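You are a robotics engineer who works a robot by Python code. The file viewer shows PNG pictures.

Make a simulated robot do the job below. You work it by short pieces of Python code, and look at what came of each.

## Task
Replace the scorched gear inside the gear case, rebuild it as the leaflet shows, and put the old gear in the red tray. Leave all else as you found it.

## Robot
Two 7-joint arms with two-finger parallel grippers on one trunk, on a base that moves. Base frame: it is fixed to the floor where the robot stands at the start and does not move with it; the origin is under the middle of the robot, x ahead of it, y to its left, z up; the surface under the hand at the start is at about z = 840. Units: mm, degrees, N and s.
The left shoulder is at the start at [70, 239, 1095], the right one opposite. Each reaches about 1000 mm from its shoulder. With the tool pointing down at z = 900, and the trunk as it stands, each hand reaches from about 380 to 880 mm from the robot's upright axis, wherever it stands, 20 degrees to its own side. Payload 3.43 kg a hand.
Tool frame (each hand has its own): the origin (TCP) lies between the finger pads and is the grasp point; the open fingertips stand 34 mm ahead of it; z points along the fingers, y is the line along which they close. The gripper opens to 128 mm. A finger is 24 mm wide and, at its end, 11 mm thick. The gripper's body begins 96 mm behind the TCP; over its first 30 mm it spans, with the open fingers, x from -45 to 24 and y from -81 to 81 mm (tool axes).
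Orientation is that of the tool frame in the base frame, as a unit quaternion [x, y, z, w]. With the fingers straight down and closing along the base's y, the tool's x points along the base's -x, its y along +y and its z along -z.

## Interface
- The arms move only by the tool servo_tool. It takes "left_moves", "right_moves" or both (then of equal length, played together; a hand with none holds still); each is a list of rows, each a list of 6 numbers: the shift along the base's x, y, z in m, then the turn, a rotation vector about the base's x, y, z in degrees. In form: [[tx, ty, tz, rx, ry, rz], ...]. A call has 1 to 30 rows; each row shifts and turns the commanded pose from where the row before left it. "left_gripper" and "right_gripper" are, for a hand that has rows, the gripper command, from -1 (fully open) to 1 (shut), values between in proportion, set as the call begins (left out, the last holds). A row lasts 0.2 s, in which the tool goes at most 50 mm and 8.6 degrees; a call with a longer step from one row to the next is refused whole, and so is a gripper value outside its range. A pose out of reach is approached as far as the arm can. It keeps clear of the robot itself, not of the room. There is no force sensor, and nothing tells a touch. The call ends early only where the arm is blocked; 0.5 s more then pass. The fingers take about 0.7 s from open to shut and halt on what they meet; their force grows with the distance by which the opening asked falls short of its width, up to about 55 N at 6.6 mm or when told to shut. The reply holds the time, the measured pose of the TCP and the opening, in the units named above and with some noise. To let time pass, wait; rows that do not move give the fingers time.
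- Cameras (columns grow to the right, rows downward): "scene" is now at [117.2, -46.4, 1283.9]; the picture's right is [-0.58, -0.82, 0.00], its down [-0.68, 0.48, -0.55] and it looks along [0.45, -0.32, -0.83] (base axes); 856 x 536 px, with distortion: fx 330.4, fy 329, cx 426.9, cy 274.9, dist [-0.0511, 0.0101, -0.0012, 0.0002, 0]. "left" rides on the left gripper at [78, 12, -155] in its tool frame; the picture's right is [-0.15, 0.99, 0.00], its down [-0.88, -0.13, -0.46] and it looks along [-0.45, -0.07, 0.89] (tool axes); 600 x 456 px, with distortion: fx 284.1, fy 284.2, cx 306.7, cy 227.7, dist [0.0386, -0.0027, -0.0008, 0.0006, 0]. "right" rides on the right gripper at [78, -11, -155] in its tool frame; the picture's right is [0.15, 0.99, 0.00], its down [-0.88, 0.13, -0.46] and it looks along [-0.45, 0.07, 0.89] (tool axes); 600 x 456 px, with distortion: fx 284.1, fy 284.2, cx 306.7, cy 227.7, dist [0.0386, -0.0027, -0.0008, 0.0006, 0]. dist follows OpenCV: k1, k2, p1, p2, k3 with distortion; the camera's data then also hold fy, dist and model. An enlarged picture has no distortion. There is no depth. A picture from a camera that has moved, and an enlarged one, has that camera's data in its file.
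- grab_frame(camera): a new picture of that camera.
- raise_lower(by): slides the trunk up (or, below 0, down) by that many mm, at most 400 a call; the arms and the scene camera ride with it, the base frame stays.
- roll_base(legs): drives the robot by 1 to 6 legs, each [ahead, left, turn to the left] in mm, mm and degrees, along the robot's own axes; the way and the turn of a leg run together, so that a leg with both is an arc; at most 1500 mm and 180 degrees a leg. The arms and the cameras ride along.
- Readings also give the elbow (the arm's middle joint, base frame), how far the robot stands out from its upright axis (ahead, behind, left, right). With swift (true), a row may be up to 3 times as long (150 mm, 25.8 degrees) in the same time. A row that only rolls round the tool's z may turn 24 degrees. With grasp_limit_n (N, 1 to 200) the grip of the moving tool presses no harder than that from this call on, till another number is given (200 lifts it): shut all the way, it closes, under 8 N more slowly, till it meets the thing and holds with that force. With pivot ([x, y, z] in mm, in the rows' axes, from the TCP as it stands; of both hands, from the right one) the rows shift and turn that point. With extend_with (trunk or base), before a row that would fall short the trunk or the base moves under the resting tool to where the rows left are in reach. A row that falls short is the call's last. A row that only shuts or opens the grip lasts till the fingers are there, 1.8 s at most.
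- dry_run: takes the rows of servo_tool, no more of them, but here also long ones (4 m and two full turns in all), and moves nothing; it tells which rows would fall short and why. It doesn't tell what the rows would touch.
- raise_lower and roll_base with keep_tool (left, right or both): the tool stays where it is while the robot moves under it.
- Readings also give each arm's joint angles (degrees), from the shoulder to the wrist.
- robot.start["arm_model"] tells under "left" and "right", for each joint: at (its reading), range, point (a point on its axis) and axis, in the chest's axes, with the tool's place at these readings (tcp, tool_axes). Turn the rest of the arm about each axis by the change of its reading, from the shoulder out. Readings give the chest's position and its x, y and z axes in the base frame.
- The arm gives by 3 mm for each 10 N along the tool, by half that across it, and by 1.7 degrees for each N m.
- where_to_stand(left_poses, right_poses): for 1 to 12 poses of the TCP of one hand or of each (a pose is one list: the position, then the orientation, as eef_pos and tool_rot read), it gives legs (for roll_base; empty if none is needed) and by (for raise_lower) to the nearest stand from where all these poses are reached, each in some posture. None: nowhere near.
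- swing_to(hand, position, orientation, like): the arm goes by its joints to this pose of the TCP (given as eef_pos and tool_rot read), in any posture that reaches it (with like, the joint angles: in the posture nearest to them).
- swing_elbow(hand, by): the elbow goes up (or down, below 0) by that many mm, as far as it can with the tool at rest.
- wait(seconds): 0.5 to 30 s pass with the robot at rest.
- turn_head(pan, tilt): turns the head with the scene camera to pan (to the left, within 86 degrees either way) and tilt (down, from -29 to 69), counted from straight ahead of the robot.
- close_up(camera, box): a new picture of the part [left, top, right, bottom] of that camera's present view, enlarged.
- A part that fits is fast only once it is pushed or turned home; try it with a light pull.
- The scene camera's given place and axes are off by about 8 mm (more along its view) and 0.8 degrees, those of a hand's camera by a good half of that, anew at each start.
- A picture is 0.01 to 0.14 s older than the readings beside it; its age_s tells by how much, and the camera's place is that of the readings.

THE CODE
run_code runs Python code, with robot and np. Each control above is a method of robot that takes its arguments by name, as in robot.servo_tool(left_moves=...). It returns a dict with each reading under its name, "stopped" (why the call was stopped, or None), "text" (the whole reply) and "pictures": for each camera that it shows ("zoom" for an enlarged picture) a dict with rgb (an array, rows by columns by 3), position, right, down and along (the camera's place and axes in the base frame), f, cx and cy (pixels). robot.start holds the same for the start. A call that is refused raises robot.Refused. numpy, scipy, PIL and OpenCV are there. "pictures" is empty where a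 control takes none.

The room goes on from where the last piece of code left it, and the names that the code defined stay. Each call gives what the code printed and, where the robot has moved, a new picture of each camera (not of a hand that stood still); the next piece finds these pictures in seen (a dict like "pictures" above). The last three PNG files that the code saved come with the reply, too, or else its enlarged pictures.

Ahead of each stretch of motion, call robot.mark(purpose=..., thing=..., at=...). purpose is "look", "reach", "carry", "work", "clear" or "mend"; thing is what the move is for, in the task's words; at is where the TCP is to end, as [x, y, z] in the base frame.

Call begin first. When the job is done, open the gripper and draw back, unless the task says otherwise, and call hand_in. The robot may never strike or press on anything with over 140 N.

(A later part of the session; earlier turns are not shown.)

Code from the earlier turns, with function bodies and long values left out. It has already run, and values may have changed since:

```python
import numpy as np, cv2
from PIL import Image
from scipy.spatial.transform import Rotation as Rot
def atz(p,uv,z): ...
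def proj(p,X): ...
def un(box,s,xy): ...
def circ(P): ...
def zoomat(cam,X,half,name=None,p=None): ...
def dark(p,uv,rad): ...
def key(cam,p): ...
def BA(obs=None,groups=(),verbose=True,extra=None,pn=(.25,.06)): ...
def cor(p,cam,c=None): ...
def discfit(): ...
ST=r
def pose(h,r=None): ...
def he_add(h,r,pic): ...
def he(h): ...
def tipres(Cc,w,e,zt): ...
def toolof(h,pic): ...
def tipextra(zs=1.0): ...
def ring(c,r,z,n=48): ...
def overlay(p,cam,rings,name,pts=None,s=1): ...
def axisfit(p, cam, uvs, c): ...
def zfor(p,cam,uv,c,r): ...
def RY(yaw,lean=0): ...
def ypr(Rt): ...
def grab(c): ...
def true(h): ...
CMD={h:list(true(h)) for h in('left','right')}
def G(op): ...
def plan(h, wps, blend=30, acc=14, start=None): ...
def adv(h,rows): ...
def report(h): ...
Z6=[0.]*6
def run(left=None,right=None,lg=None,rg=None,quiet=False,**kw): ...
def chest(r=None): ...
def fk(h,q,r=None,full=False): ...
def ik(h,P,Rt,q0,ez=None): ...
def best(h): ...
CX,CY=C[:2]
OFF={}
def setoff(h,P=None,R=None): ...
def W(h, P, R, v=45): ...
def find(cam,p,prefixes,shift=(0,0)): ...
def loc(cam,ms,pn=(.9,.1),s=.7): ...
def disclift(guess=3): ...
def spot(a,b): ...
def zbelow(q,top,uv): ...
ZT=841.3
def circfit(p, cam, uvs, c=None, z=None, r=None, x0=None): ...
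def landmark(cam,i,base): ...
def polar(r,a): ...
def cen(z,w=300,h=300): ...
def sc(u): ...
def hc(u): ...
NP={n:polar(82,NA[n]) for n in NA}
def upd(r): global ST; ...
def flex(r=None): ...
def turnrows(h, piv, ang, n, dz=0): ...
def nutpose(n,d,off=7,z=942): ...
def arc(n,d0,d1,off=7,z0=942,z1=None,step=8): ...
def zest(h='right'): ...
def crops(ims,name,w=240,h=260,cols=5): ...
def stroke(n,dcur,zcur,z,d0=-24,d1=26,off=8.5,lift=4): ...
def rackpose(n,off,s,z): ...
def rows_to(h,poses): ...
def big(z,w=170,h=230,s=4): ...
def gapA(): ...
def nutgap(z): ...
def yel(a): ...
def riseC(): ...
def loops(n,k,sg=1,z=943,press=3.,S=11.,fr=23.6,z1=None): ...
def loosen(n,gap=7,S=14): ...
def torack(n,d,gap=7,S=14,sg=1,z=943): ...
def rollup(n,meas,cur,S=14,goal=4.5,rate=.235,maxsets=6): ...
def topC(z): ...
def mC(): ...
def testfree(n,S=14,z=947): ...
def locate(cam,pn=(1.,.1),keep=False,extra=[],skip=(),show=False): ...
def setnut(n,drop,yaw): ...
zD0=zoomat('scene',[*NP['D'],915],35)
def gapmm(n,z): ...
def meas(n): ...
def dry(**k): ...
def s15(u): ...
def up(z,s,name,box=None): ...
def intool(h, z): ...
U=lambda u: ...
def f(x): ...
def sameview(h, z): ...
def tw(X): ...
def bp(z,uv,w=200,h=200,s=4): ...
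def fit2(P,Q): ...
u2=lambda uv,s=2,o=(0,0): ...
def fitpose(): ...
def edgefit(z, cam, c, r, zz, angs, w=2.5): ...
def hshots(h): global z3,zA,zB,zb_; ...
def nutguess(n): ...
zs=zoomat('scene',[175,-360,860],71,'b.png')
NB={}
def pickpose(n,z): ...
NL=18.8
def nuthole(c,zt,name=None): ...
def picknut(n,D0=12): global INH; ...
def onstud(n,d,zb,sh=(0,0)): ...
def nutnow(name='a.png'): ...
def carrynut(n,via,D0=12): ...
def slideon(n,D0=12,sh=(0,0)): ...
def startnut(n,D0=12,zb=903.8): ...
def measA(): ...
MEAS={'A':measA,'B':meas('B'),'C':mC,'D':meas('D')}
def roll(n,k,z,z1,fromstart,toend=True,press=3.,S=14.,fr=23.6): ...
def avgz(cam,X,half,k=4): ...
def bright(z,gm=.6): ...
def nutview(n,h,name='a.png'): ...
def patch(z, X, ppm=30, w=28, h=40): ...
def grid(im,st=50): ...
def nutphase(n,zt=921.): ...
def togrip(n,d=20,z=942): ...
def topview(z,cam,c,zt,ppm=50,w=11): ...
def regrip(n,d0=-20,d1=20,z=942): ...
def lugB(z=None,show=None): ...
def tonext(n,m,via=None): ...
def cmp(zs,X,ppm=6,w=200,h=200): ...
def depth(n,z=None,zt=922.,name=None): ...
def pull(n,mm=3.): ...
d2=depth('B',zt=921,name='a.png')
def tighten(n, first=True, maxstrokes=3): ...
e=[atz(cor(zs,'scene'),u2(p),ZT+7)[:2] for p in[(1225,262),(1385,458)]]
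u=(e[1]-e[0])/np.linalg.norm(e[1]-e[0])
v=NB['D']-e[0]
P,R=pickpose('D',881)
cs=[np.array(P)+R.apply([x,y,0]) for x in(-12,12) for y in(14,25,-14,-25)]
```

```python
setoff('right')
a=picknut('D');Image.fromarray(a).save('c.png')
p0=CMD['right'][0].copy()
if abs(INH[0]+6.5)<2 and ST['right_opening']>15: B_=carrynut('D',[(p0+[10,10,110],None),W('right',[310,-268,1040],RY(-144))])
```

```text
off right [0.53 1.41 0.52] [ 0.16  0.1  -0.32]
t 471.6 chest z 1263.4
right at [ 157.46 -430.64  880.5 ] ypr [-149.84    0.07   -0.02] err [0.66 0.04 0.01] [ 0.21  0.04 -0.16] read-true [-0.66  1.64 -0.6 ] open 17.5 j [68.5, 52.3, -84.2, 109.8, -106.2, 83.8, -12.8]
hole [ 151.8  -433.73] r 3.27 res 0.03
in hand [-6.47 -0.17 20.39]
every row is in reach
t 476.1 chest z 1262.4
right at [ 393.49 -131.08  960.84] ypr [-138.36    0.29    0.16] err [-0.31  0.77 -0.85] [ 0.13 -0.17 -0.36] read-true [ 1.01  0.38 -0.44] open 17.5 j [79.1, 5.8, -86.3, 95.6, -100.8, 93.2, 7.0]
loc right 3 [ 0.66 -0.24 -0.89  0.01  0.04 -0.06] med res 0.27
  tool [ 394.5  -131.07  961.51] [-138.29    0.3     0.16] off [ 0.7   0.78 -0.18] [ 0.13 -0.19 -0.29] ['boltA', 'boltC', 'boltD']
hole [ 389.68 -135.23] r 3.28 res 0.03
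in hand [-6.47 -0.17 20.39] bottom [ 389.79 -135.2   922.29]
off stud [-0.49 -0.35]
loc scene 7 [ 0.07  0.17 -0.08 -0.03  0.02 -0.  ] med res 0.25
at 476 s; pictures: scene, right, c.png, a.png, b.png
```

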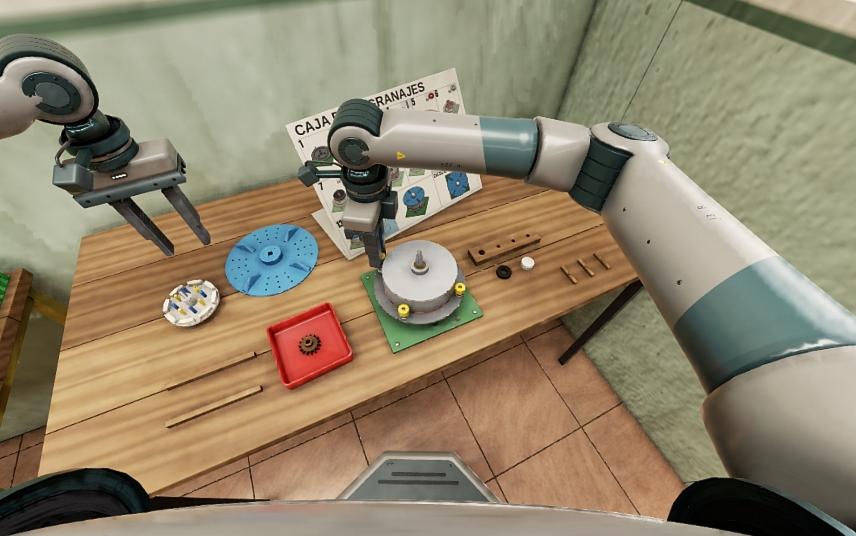

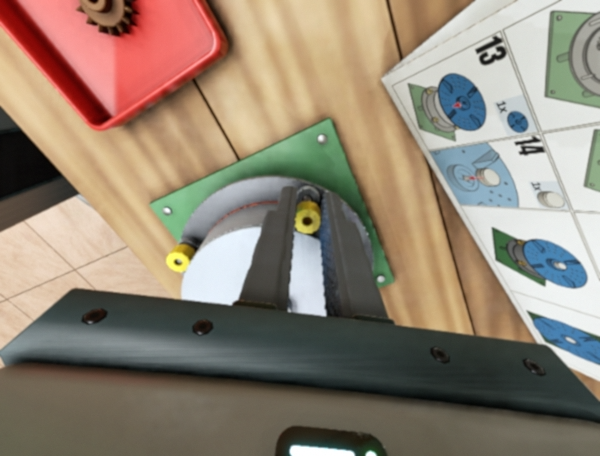

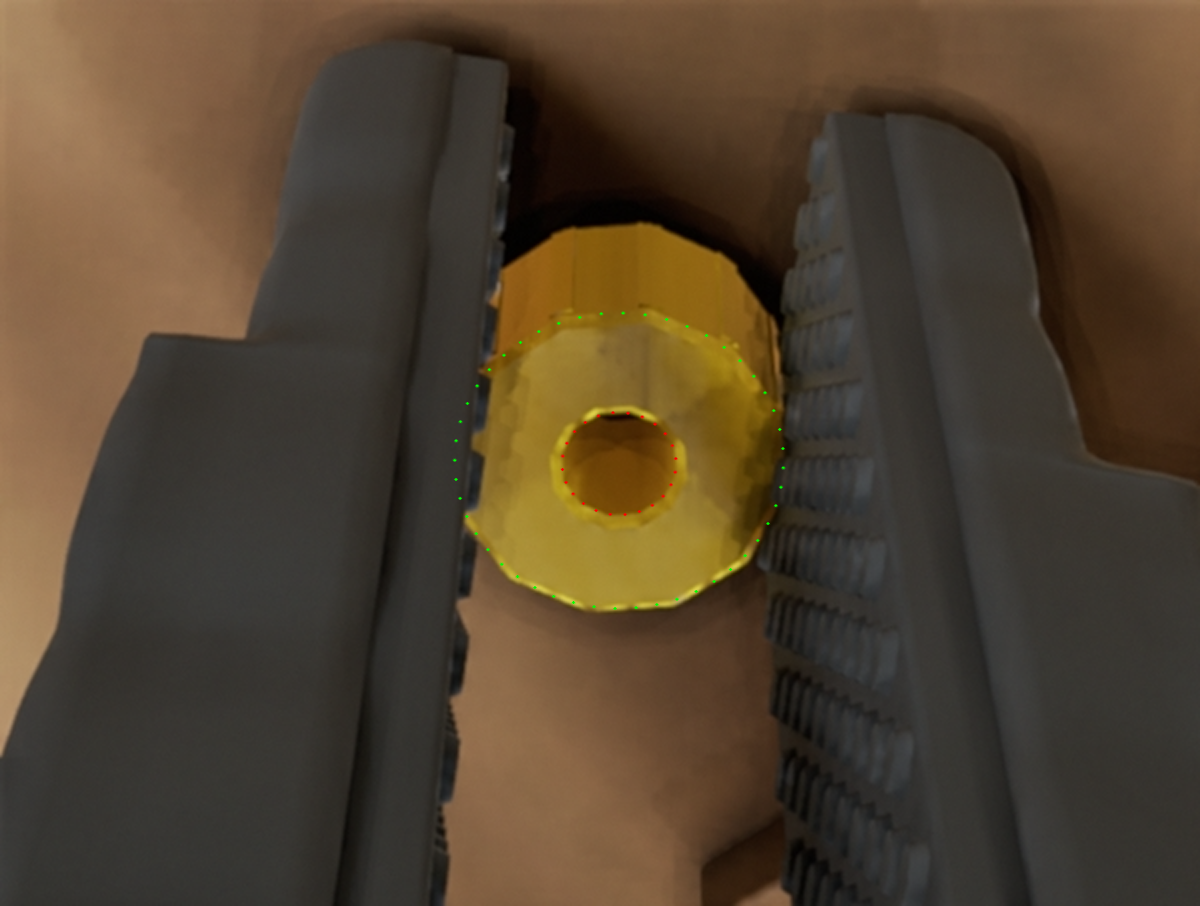

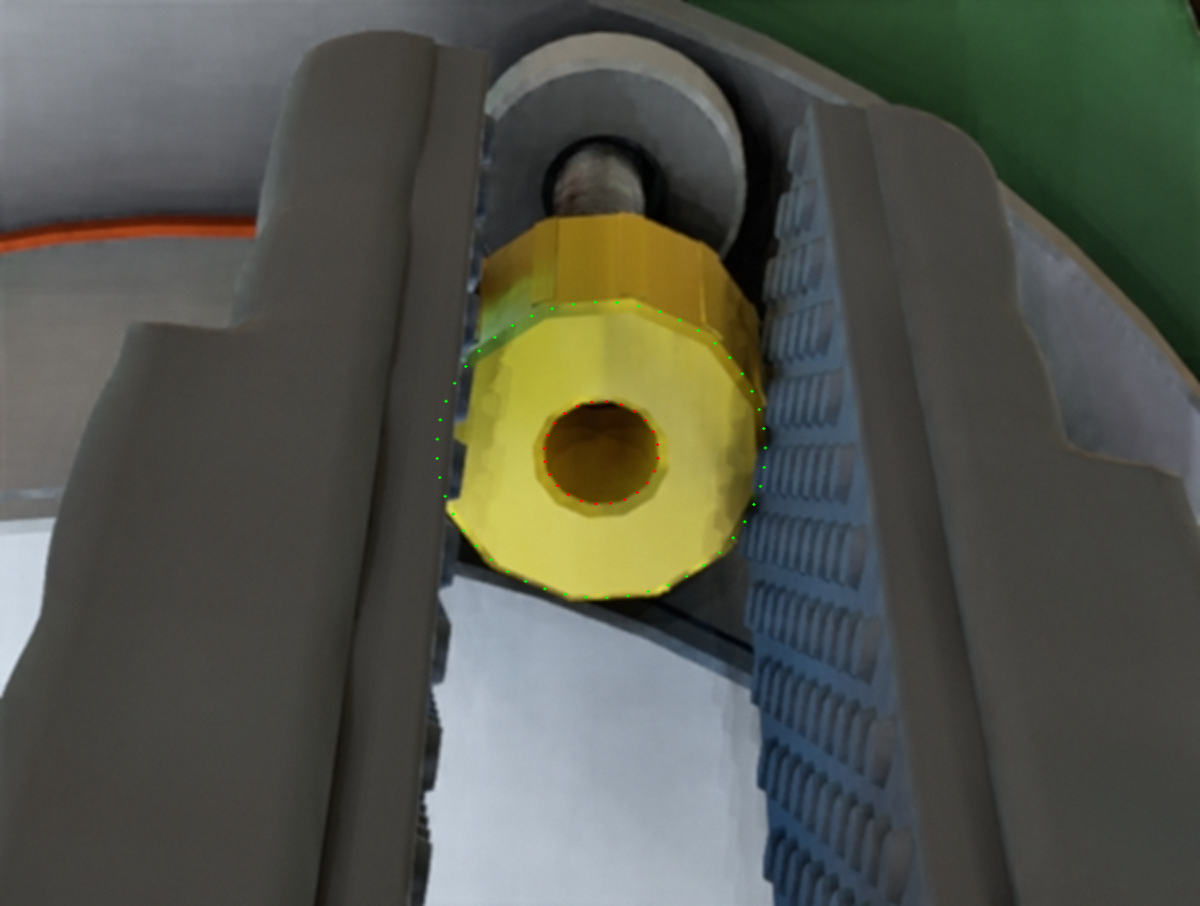

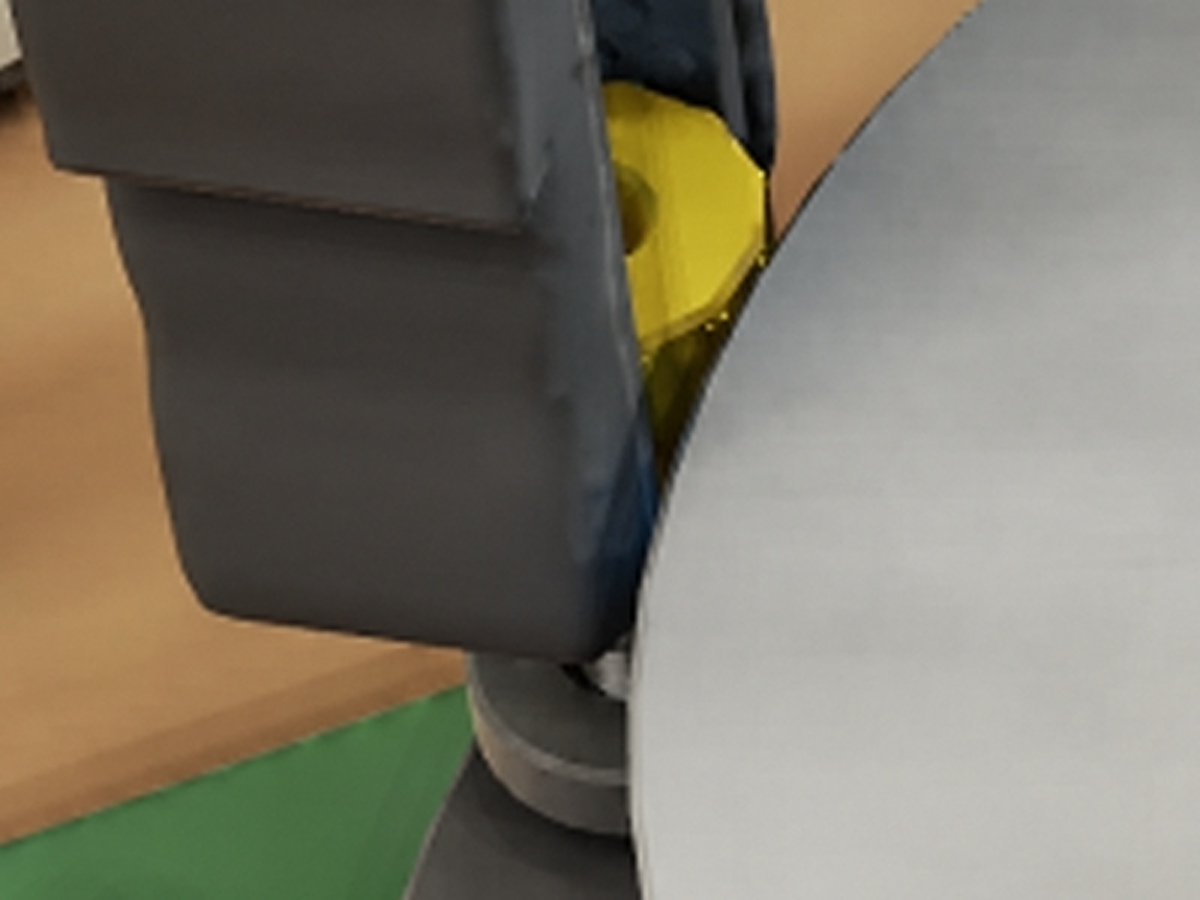

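```python
B_=slideon('D')
if B_[2]<915.2:
    B_=startnut('D',zb=904.3);d=depth('D',zt=B_[2]+NL)
    if 924<B_[2]+NL<927.5:
        torack('D',-12,sg=-1,z=945.5);locate('right');setoff('right')
        run(right=roll('D',5,945.5,944,True),quiet=True)
        h1,z1=MEAS['D']();print('height',h1,ST['time'],ST['stopped'])
        Image.fromarray(np.hstack([big(zD0,170,230,3),big(z1,170,230,3)])).save('b.png')
```

```text
off right [ 0.7   0.78 -0.18] [ 0.13 -0.19 -0.29]
loc right 2 [ 0.67  0.54  0.42 -0.02  0.02  0.05] med res 0.31
  tool [ 395.74 -130.24  953.68] [-137.67   -0.37    0.02] off [1.24 1.18 0.32] [-0.13  0.07  0.04] ['boltA', 'boltD']
hole [ 390.77 -134.56] r 3.30 res 0.05
in hand [-6.45 -0.16 20.39] bottom [ 390.69 -134.64  914.54]
off stud [0.41 0.21] z 914.5398634165804
loc right 4 [ 0.18 -0.71 -1.35 -0.    0.05 -0.02] med res 0.22
  tool [ 396.75 -132.52  945.83] [-161.71   -0.49   -0.05] off [0.96 1.27 2.16] [ 0.03  0.29 -0.  ] ['boltA', 'boltC', 'boltD', 'hole0']
hole [ 390.4  -134.37] r 3.28 res 0.03
in hand [-6.44 -0.22 20.39] bottom [ 390.24 -134.4   906.7 ]
off stud [-0.04  0.45] top 925.4951469710769
depth 6.13 (tan 0.50)
t 480.9 chest z 1262.0
right at [ 404.79 -111.33  945.28] ypr [-150.11   -0.28   -0.02] err [ 1.84  0.43 -0.39] [ 0.01  0.07 -0.39] read-true [-1.29  0.13 -0.18] open 6.3 j [77.5, 2.8, -86.8, 92.8, -102.4, 93.2, 19.0]
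loc right 3 [-0.18  0.06 -0.33 -0.   -0.   -0.06] med res 0.31
  tool [ 404.75 -111.14  945.61] [-150.05   -0.29   -0.05] off [ 1.79  0.63 -0.07] [ 0.03  0.09 -0.34] ['boltA', 'boltC', 'boltD']
off right [ 1.79  0.63 -0.07] [ 0.03  0.09 -0.34]
height 1.7340501053766157 487.1 None
at 487 s; pictures: scene, right, a.png, b.png
```

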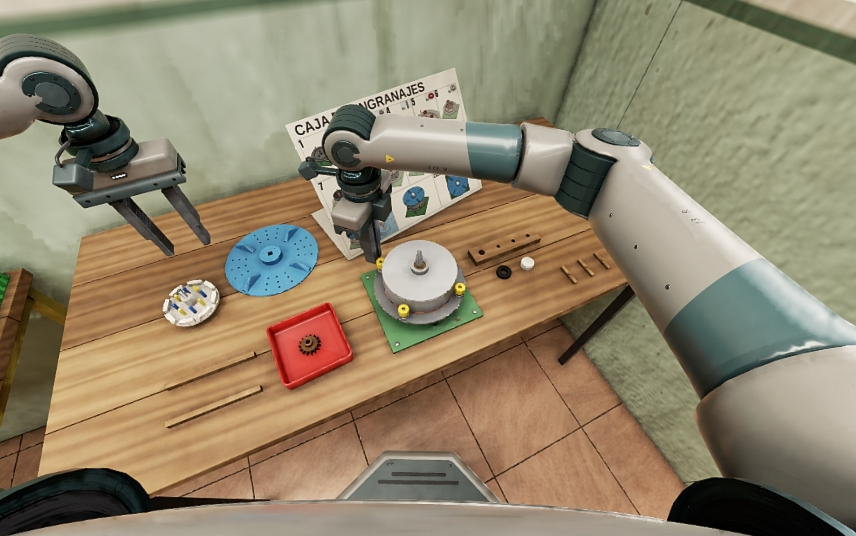

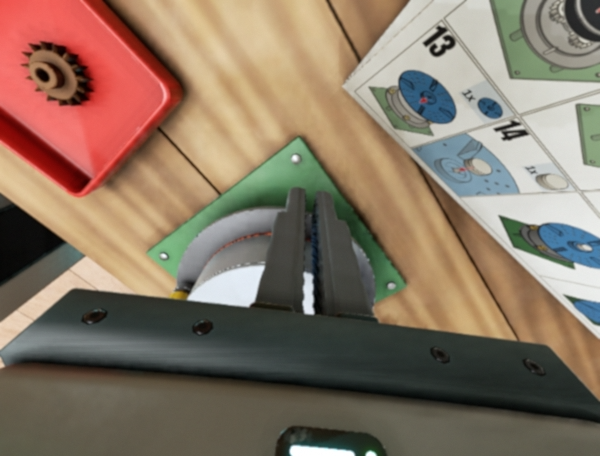

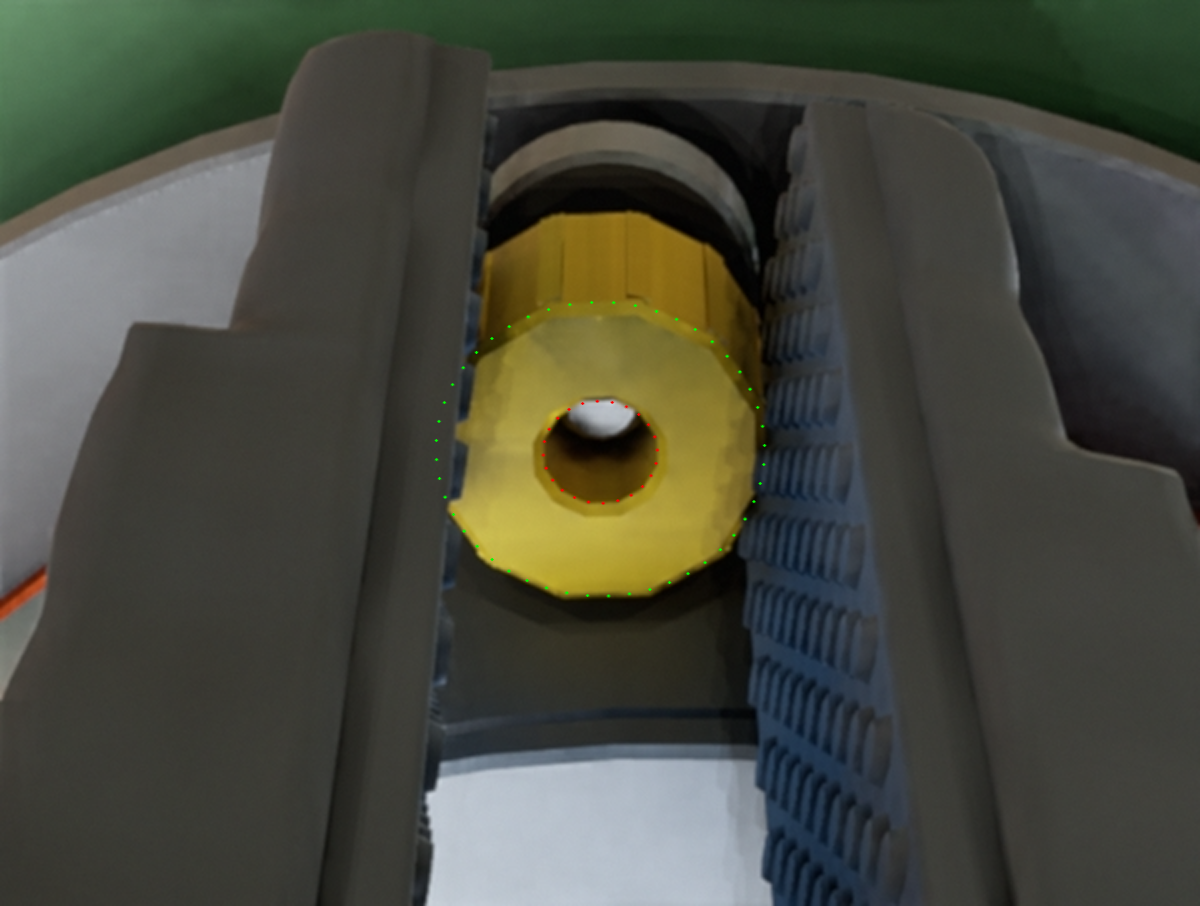

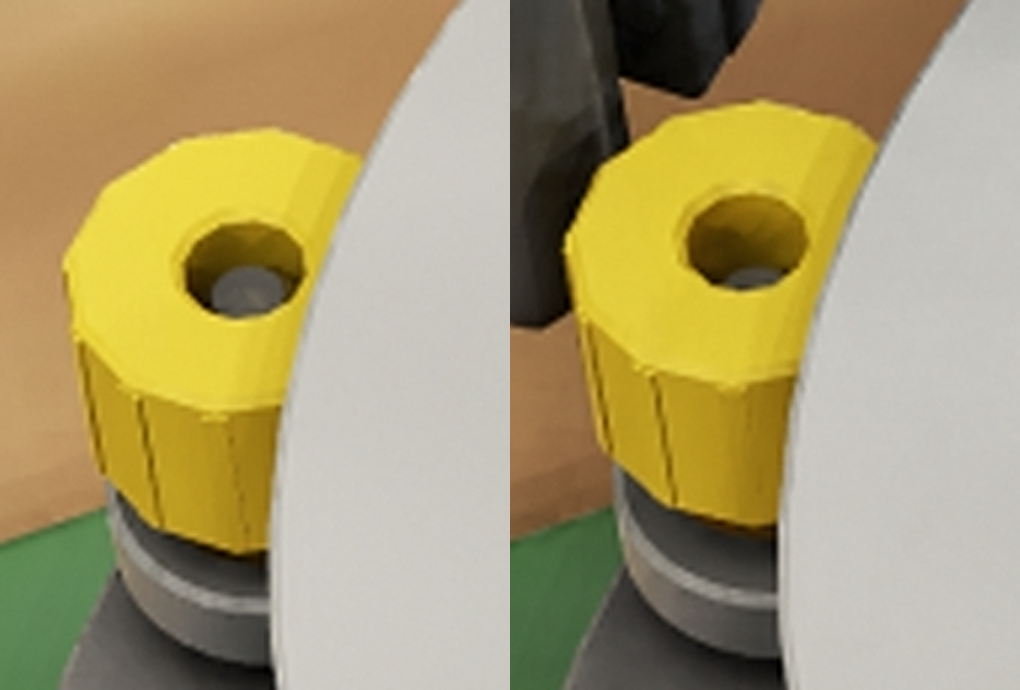

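```python
run(right=roll('D',5,944,942.7,False),quiet=True)
h2,z2_=MEAS['D']();print('height',h2,ST['time'],ST['stopped'])
Image.fromarray(grid(np.hstack([big(zD0,110,170,5),big(z1,110,170,5),big(z2_,110,170,5)]))).save('b.png')
print(abs(np.diff(proj(cor(z2_,'scene'),[[*NP['D'],920],[*NP['D'],921]])[:,1])[0]))
```

```text
height 0.4317284530614849 493.6 None
3.6947487664318146
at 494 s; pictures: scene, b.png
```

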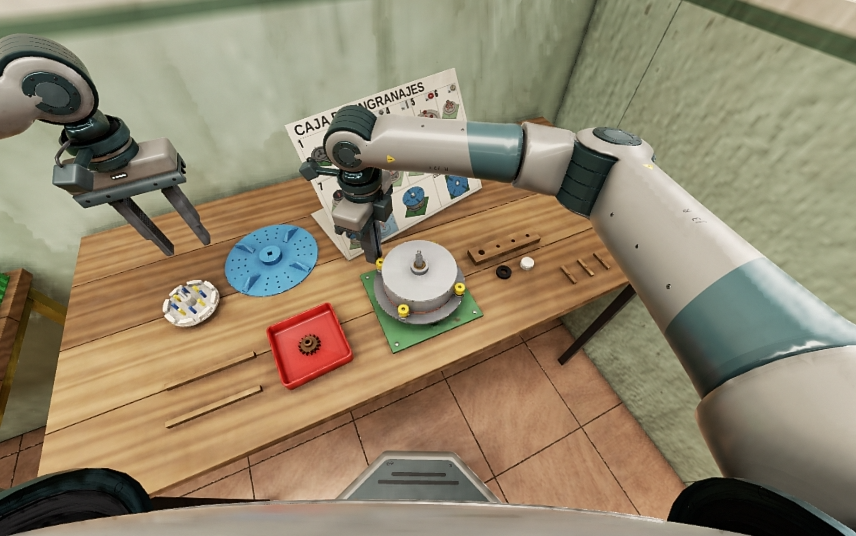

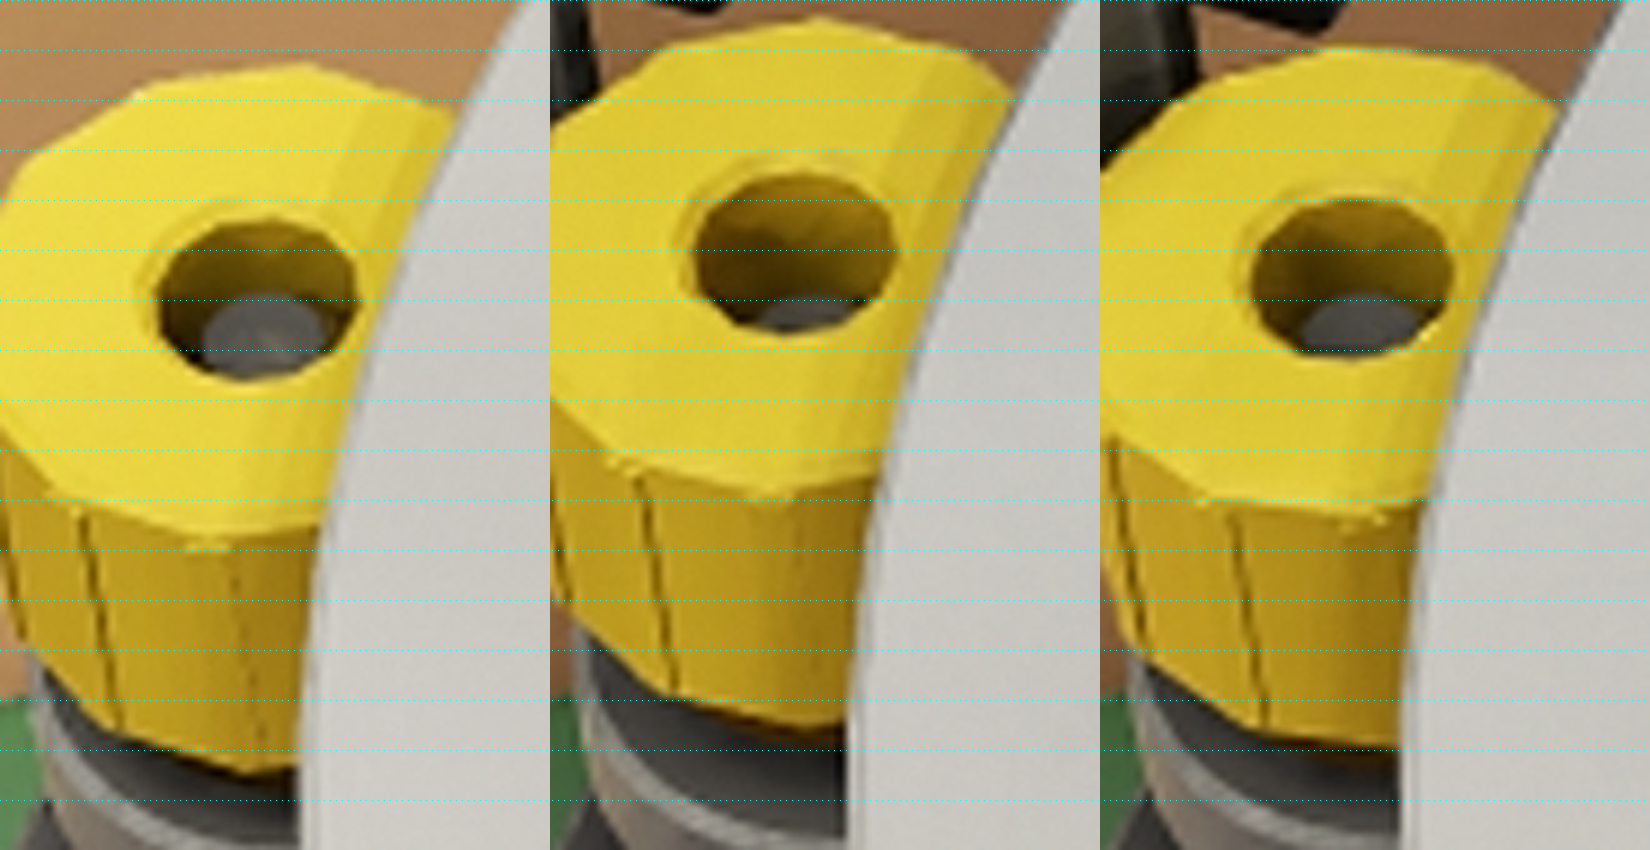

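```python
run(right=roll('D',5,942.7,942,False),quiet=True)
h2,z3_=MEAS['D']();print('height',h2,ST['time'],ST['stopped'])
Image.fromarray(grid(np.hstack([big(zD0,110,170,5),big(z2_,110,170,5),big(z3_,110,170,5)]))).save('b.png')
```

```text
height -0.6054817695543893 500.2 None
at 500 s; pictures: scene, b.png
```

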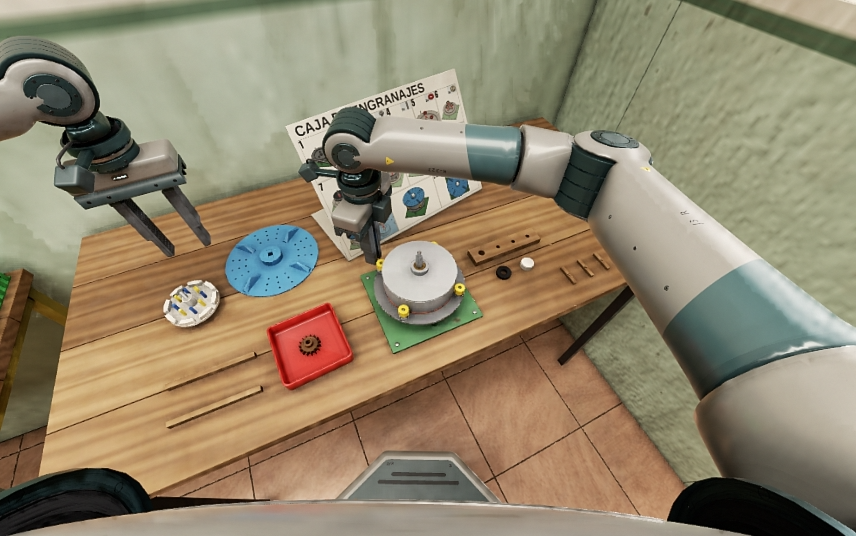

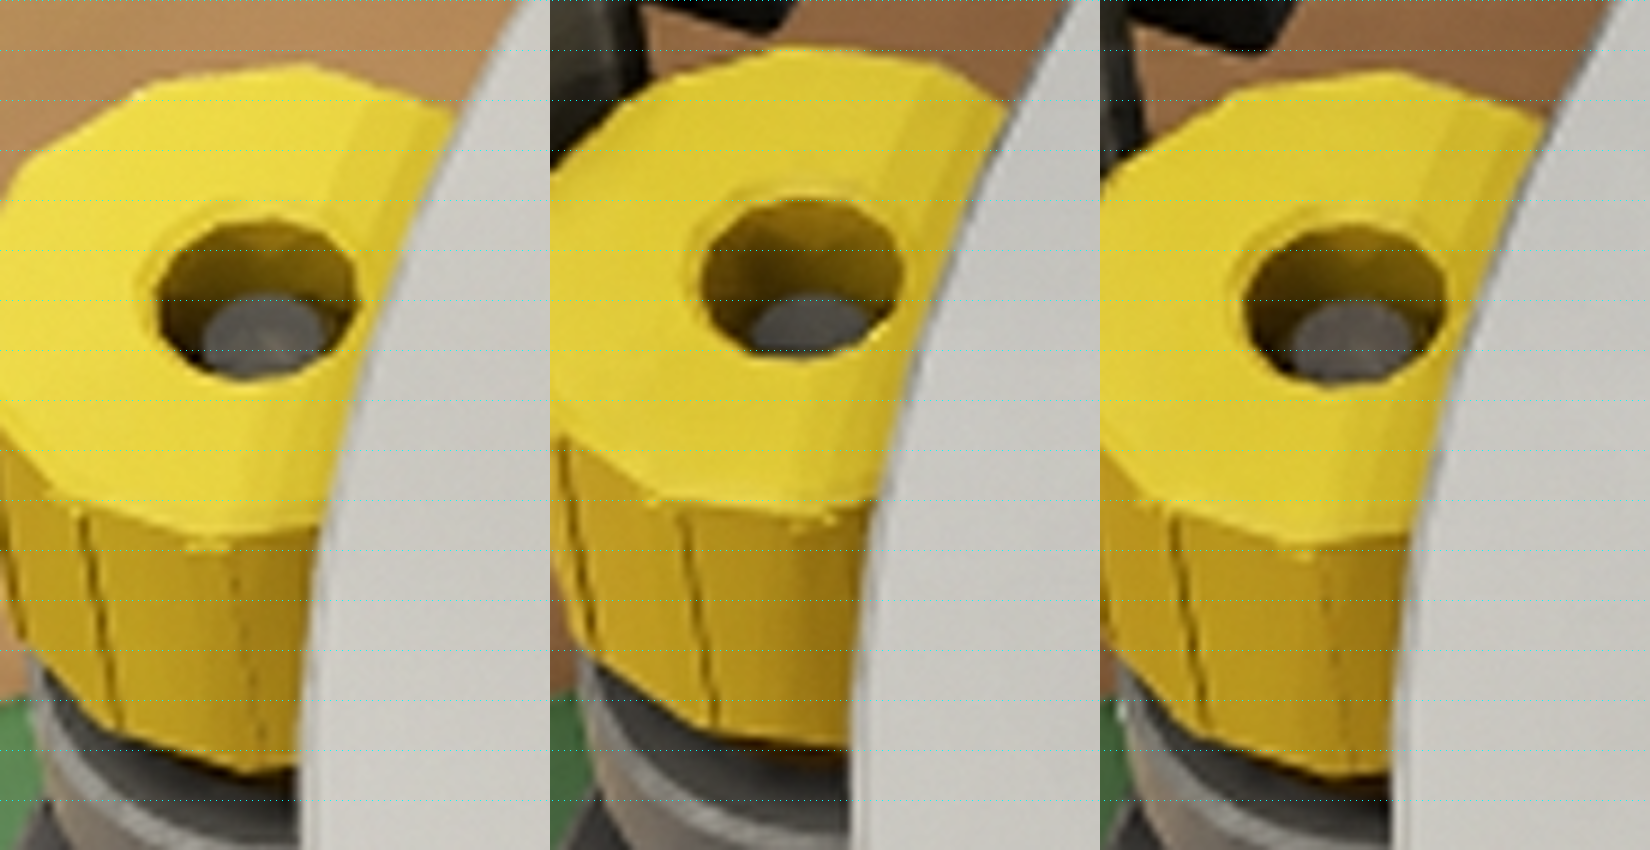

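```python
togrip('D');locate('right');setoff('right');dD=tighten('D',maxstrokes=2);print(dD)
```

```text
loc right 2 [ 0.39 -0.28  0.36  0.01  0.02  0.02] med res 0.15
  tool [ 394.61 -127.76  941.71] [-129.94   -0.02    0.13] off [ 0.97  1.59 -0.36] [-0.07  0.01 -0.28] ['boltA', 'boltD']
off right [ 0.97  1.59 -0.36] [-0.07  0.01 -0.28]
  nut phase 28.0 amp 0.04 | hand yaw -129.82 cmd -129.72 | rel 7.8 | open 17.2 c [-1.23  1.44]
depth 1.64 (tan 0.49)
  nut phase 25.2 amp 0.12 | hand yaw -149.27 cmd -149.72 | rel 24.5 | open 17.2 c [0.11 0.65]
depth 2.39 (tan 0.50)
  turned 2.8 of 20
0
at 504 s; pictures: scene, right, b.png
```

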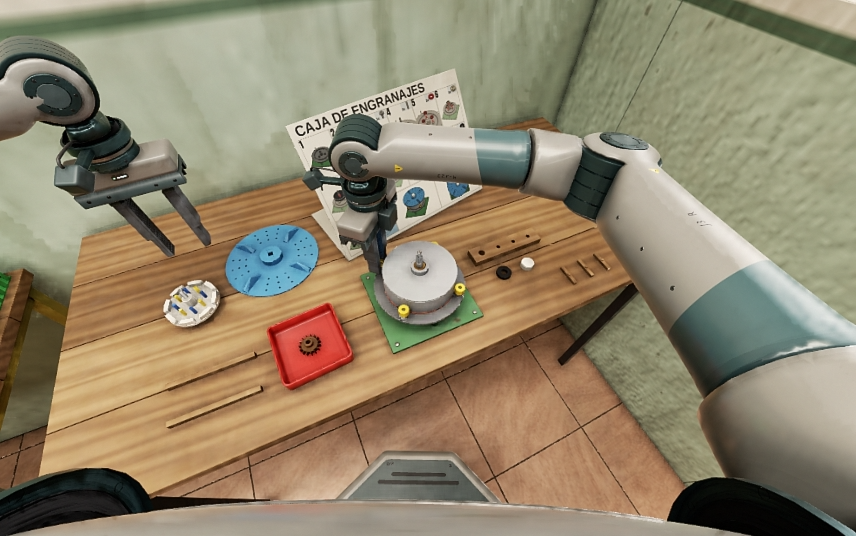

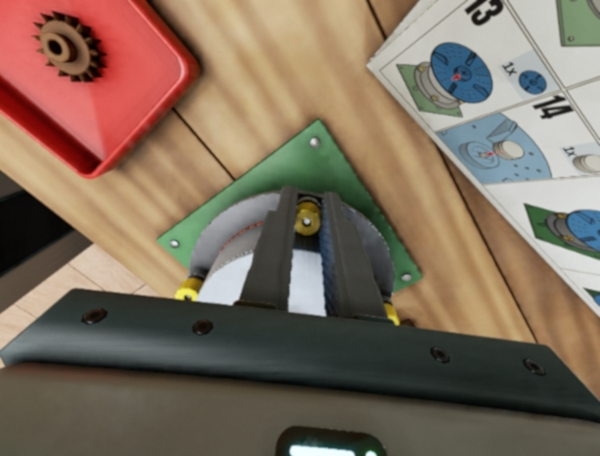

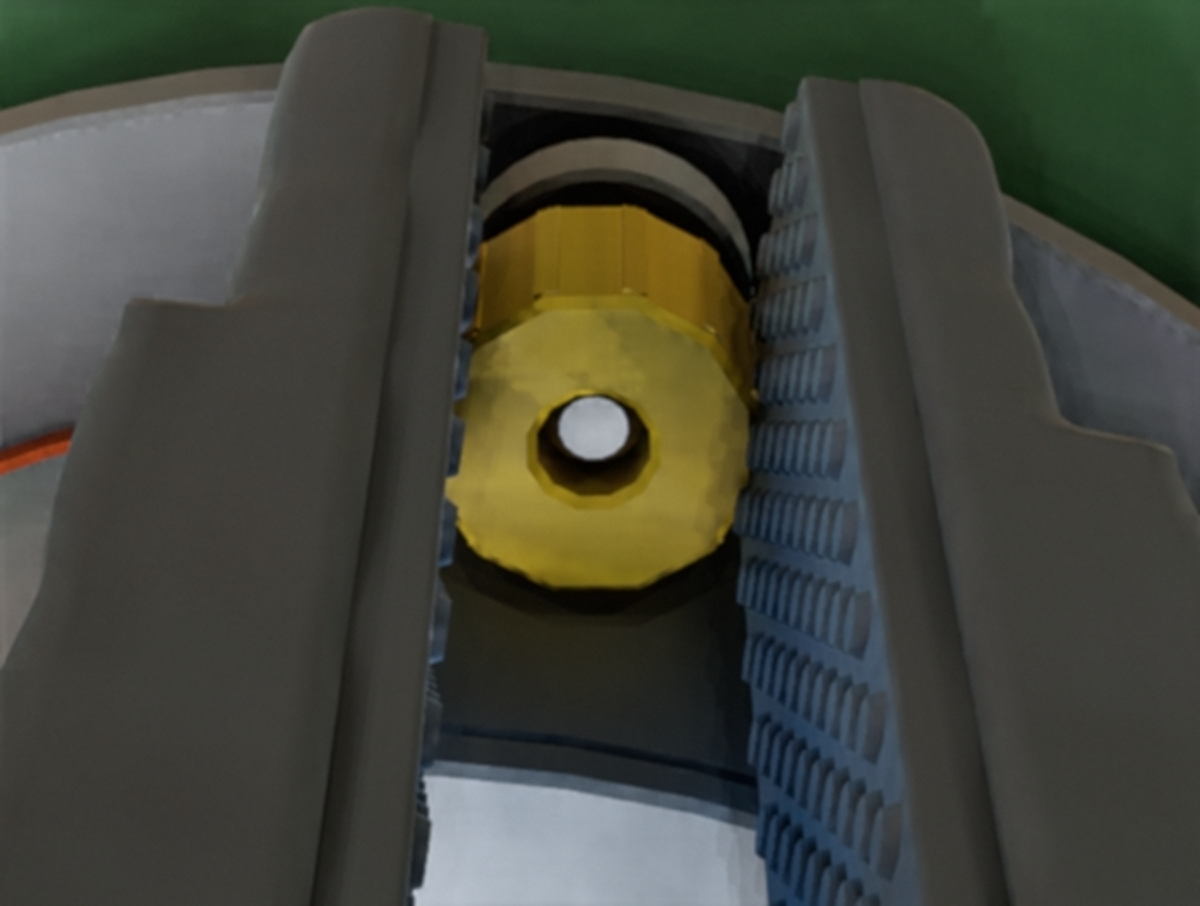

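```python
ph=nutphase('D')[0]
run(right=arc('D',0,-20,8,942,step=7),quiet=True);p2,z=nutphase('D');depth('D',zt=921);print('turned',(ph-p2+4)%30-4);up(z,2,'b.png')
```

```text
nut phase 25.2 amp 0.11 | hand yaw -149.27 cmd -149.72 | rel 24.5 | open 17.2 c [0.12 0.65]
  nut phase 5.9 amp 0.12 | hand yaw -169.07 cmd -169.72 | rel 25.0 | open 17.2 c [0.4  0.37]
depth 2.36 (tan 0.50)
turned 19.313158737926564
at 505 s; pictures: scene, right, b.png
```

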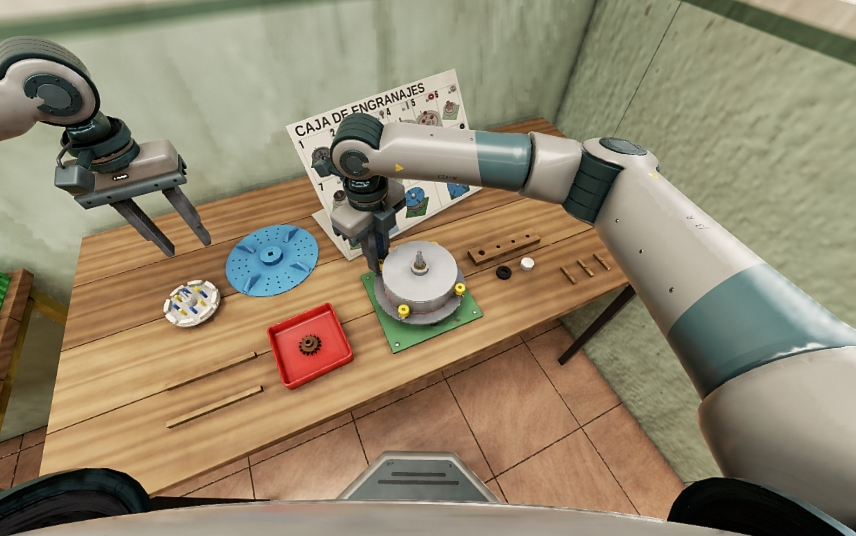

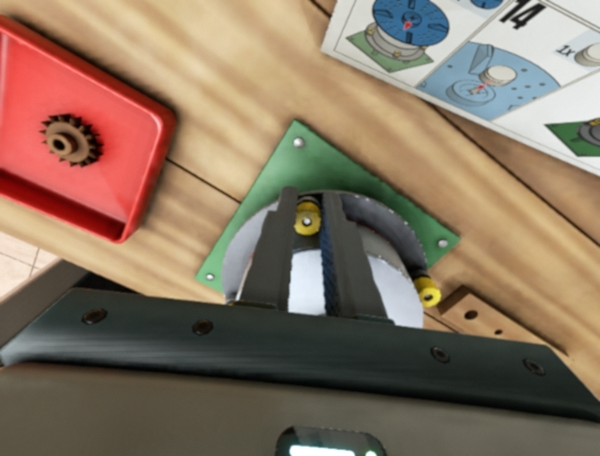

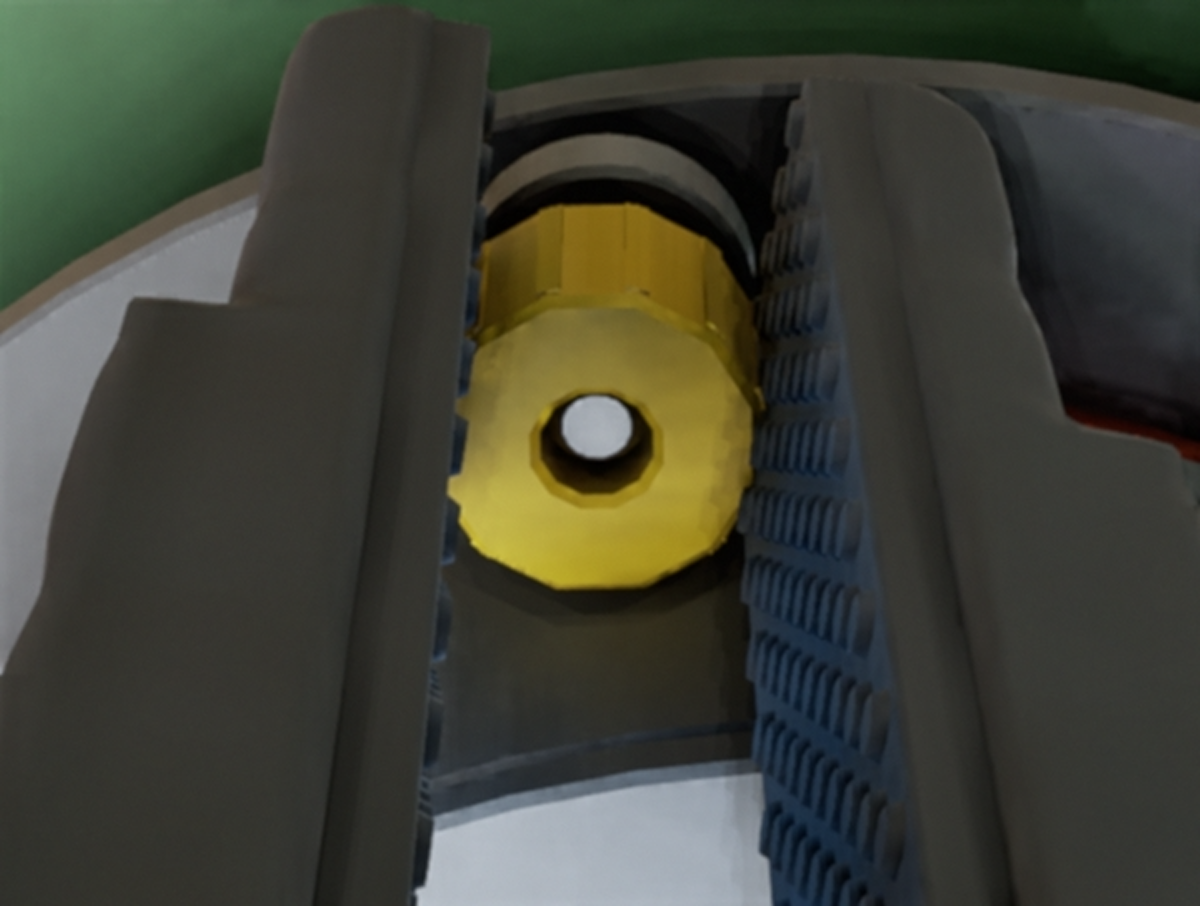

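```python
regrip('D');locate('right');ph=nutphase('D')[0]
run(right=arc('D',20,0,8,942,step=7),quiet=True);locate('right');p2,z=nutphase('D');depth('D',zt=921);t=(ph-p2+4)%30-4;print('turned',t);ph=p2
if t>4:
    run(right=arc('D',0,-20,8,942,step=7),quiet=True);locate('right');p2,z=nutphase('D');depth('D',zt=921);print('turned',(ph-p2+4)%30-4)
up(z,2,'b.png')
```

```text
loc right 2 [ 0.56 -0.19 -0.45  0.01  0.02 -0.01] med res 0.24
  tool [ 395.25 -128.85  942.12] [-129.81   -0.04   -0.2 ] off [ 0.8   1.47 -0.24] [ 0.03  0.19 -0.09] ['boltA', 'boltD']
  nut phase 5.5 amp 0.14 | hand yaw -129.83 cmd -129.72 | rel 15.3 | open 17.4 c [-0.13  0.31]
loc right 3 [ 0.18  0.9  -0.56 -0.04  0.03 -0.09] med res 0.29
  tool [ 397.27 -130.53  942.3 ] [-149.11   -0.13    0.03] off [ 1.03  1.93 -0.06] [-0.17  0.11  0.62] ['boltA', 'boltC', 'boltD']
  nut phase 29.0 amp 0.10 | hand yaw -149.20 cmd -149.72 | rel 28.2 | open 18.3 c [-0.05  0.27]
depth 2.44 (tan 0.50)
turned 6.439050662063057
loc right 5 [ 0.44 -0.22 -0.14 -0.02  0.05  0.09] med res 0.3
  tool [ 398.03 -133.21  942.77] [-170.05   -0.26   -0.04] off [0.85 1.86 0.42] [-0.08  0.27 -0.33] ['boltA', 'boltC', 'boltD', 'hole0', 'hole1']
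  nut phase 27.6 amp 0.15 | hand yaw -169.99 cmd -169.72 | rel 17.6 | open 17.6 c [-0.33  0.38]
depth 2.37 (tan 0.50)
turned 1.4284375032394898
at 510 s; pictures: scene, b.png
```

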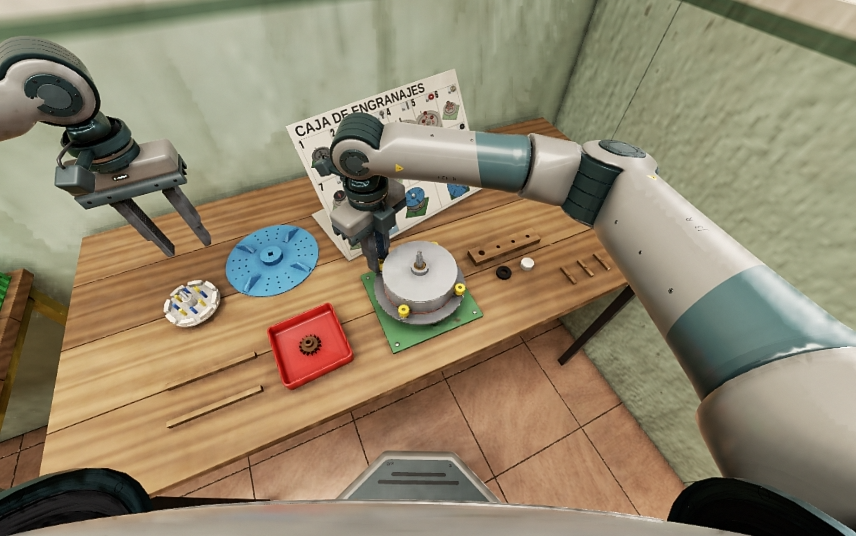

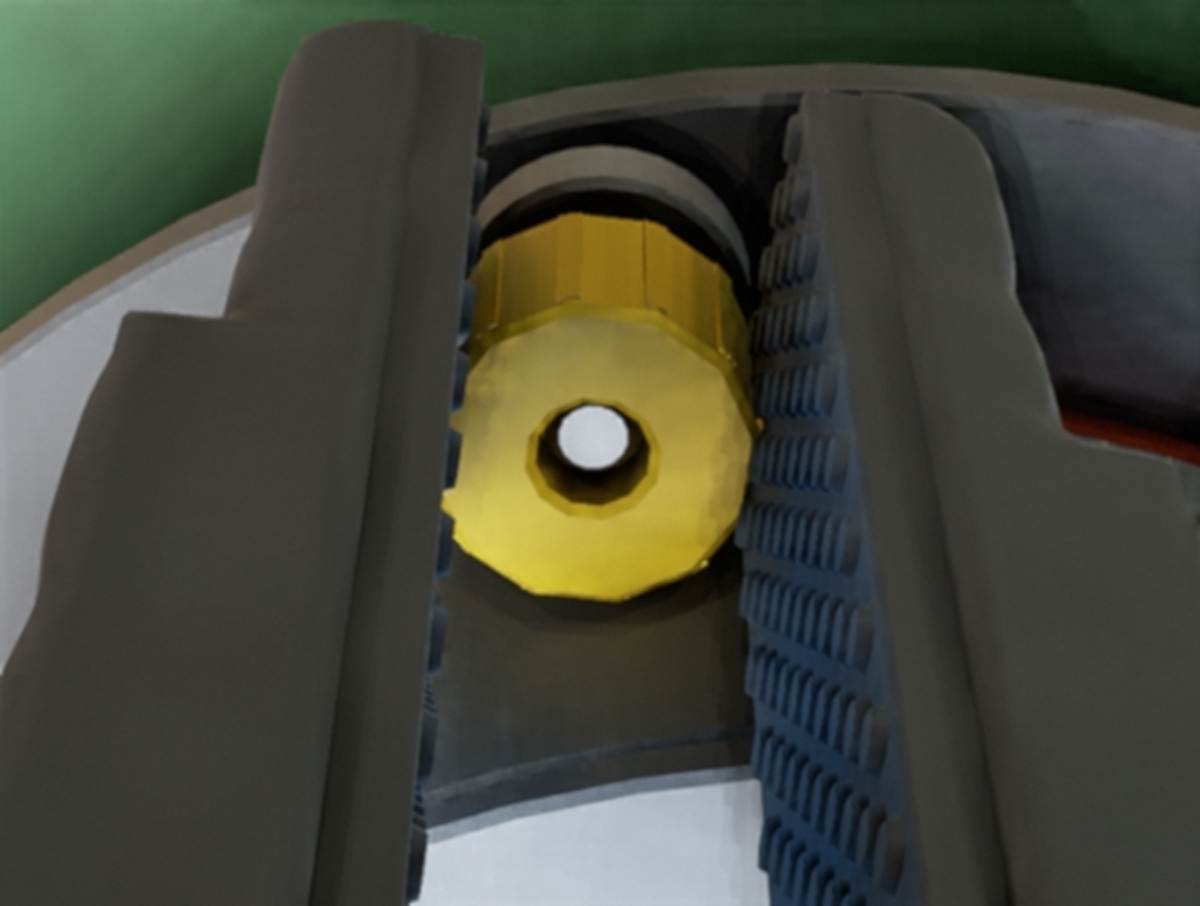

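```python
if pull('D')<.5:
    p0=CMD['right'][0].copy();robot.mark(purpose="clear",thing="yellow nut",at=p0+[0,0,45])
    run(right=[Z6],rg=26,quiet=True)
    OFF['right']=(np.array([2.2,2.,-.1]),Rot.from_rotvec([.08,.25,-.1],degrees=True))
    P,R=nutpose('A',20,8,942);P=np.array(P)
    rr=plan('right',[(p0+[0,0,44],None,22),W('right',[340,-100,992],RY(-105)),W('right',P+[0,0,46],R),W('right',P+[0,0,24],R,14)],blend=[10,30,10])
    if dry(right=rr):
        robot.mark(purpose="reach",thing="yellow nut",at=P);run(right=rr);locate('right');setoff('right')
        nuthole(NP['A'],921,'a.png');locate('scene');z=zoomat('scene',[CX,CY,925],71);up(z,2,'b.png')
```

```text
depth 2.43 (tan 0.50)
depth 2.38 (tan 0.50)
pull: hand rose -0.01 of 3.0, nut rose -0.05
every row is in reach
t 516.4 chest z 1264.9
right at [ 272.02 -100.11  965.94] ypr [-40.14  -0.1   -0.  ] err [ 2.06  1.48 -0.16] [ 0.01  0.17 -0.24] read-true [-1.22  0.81 -1.14] open 26.2 j [81.1, 12.5, -91.4, 120.6, -99.4, 91.5, -72.2]
loc right 2 [ 0.18 -0.32  0.4   0.01  0.03 -0.02] med res 0.26
  tool [272.06 -99.81 965.42] [-40.1   -0.09   0.01] off [ 2.09  1.78 -0.68] [ 0.03  0.17 -0.2 ] ['boltA', 'boltB']
off right [ 2.09  1.78 -0.68] [ 0.03  0.17 -0.2 ]
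hole [ 278.3  -104.43] r 3.26 res 0.03
loc scene 6 [ 0.08  0.16 -0.08 -0.03  0.02  0.  ] med res 0.19
at 516 s; pictures: scene, right, a.png, b.png
```

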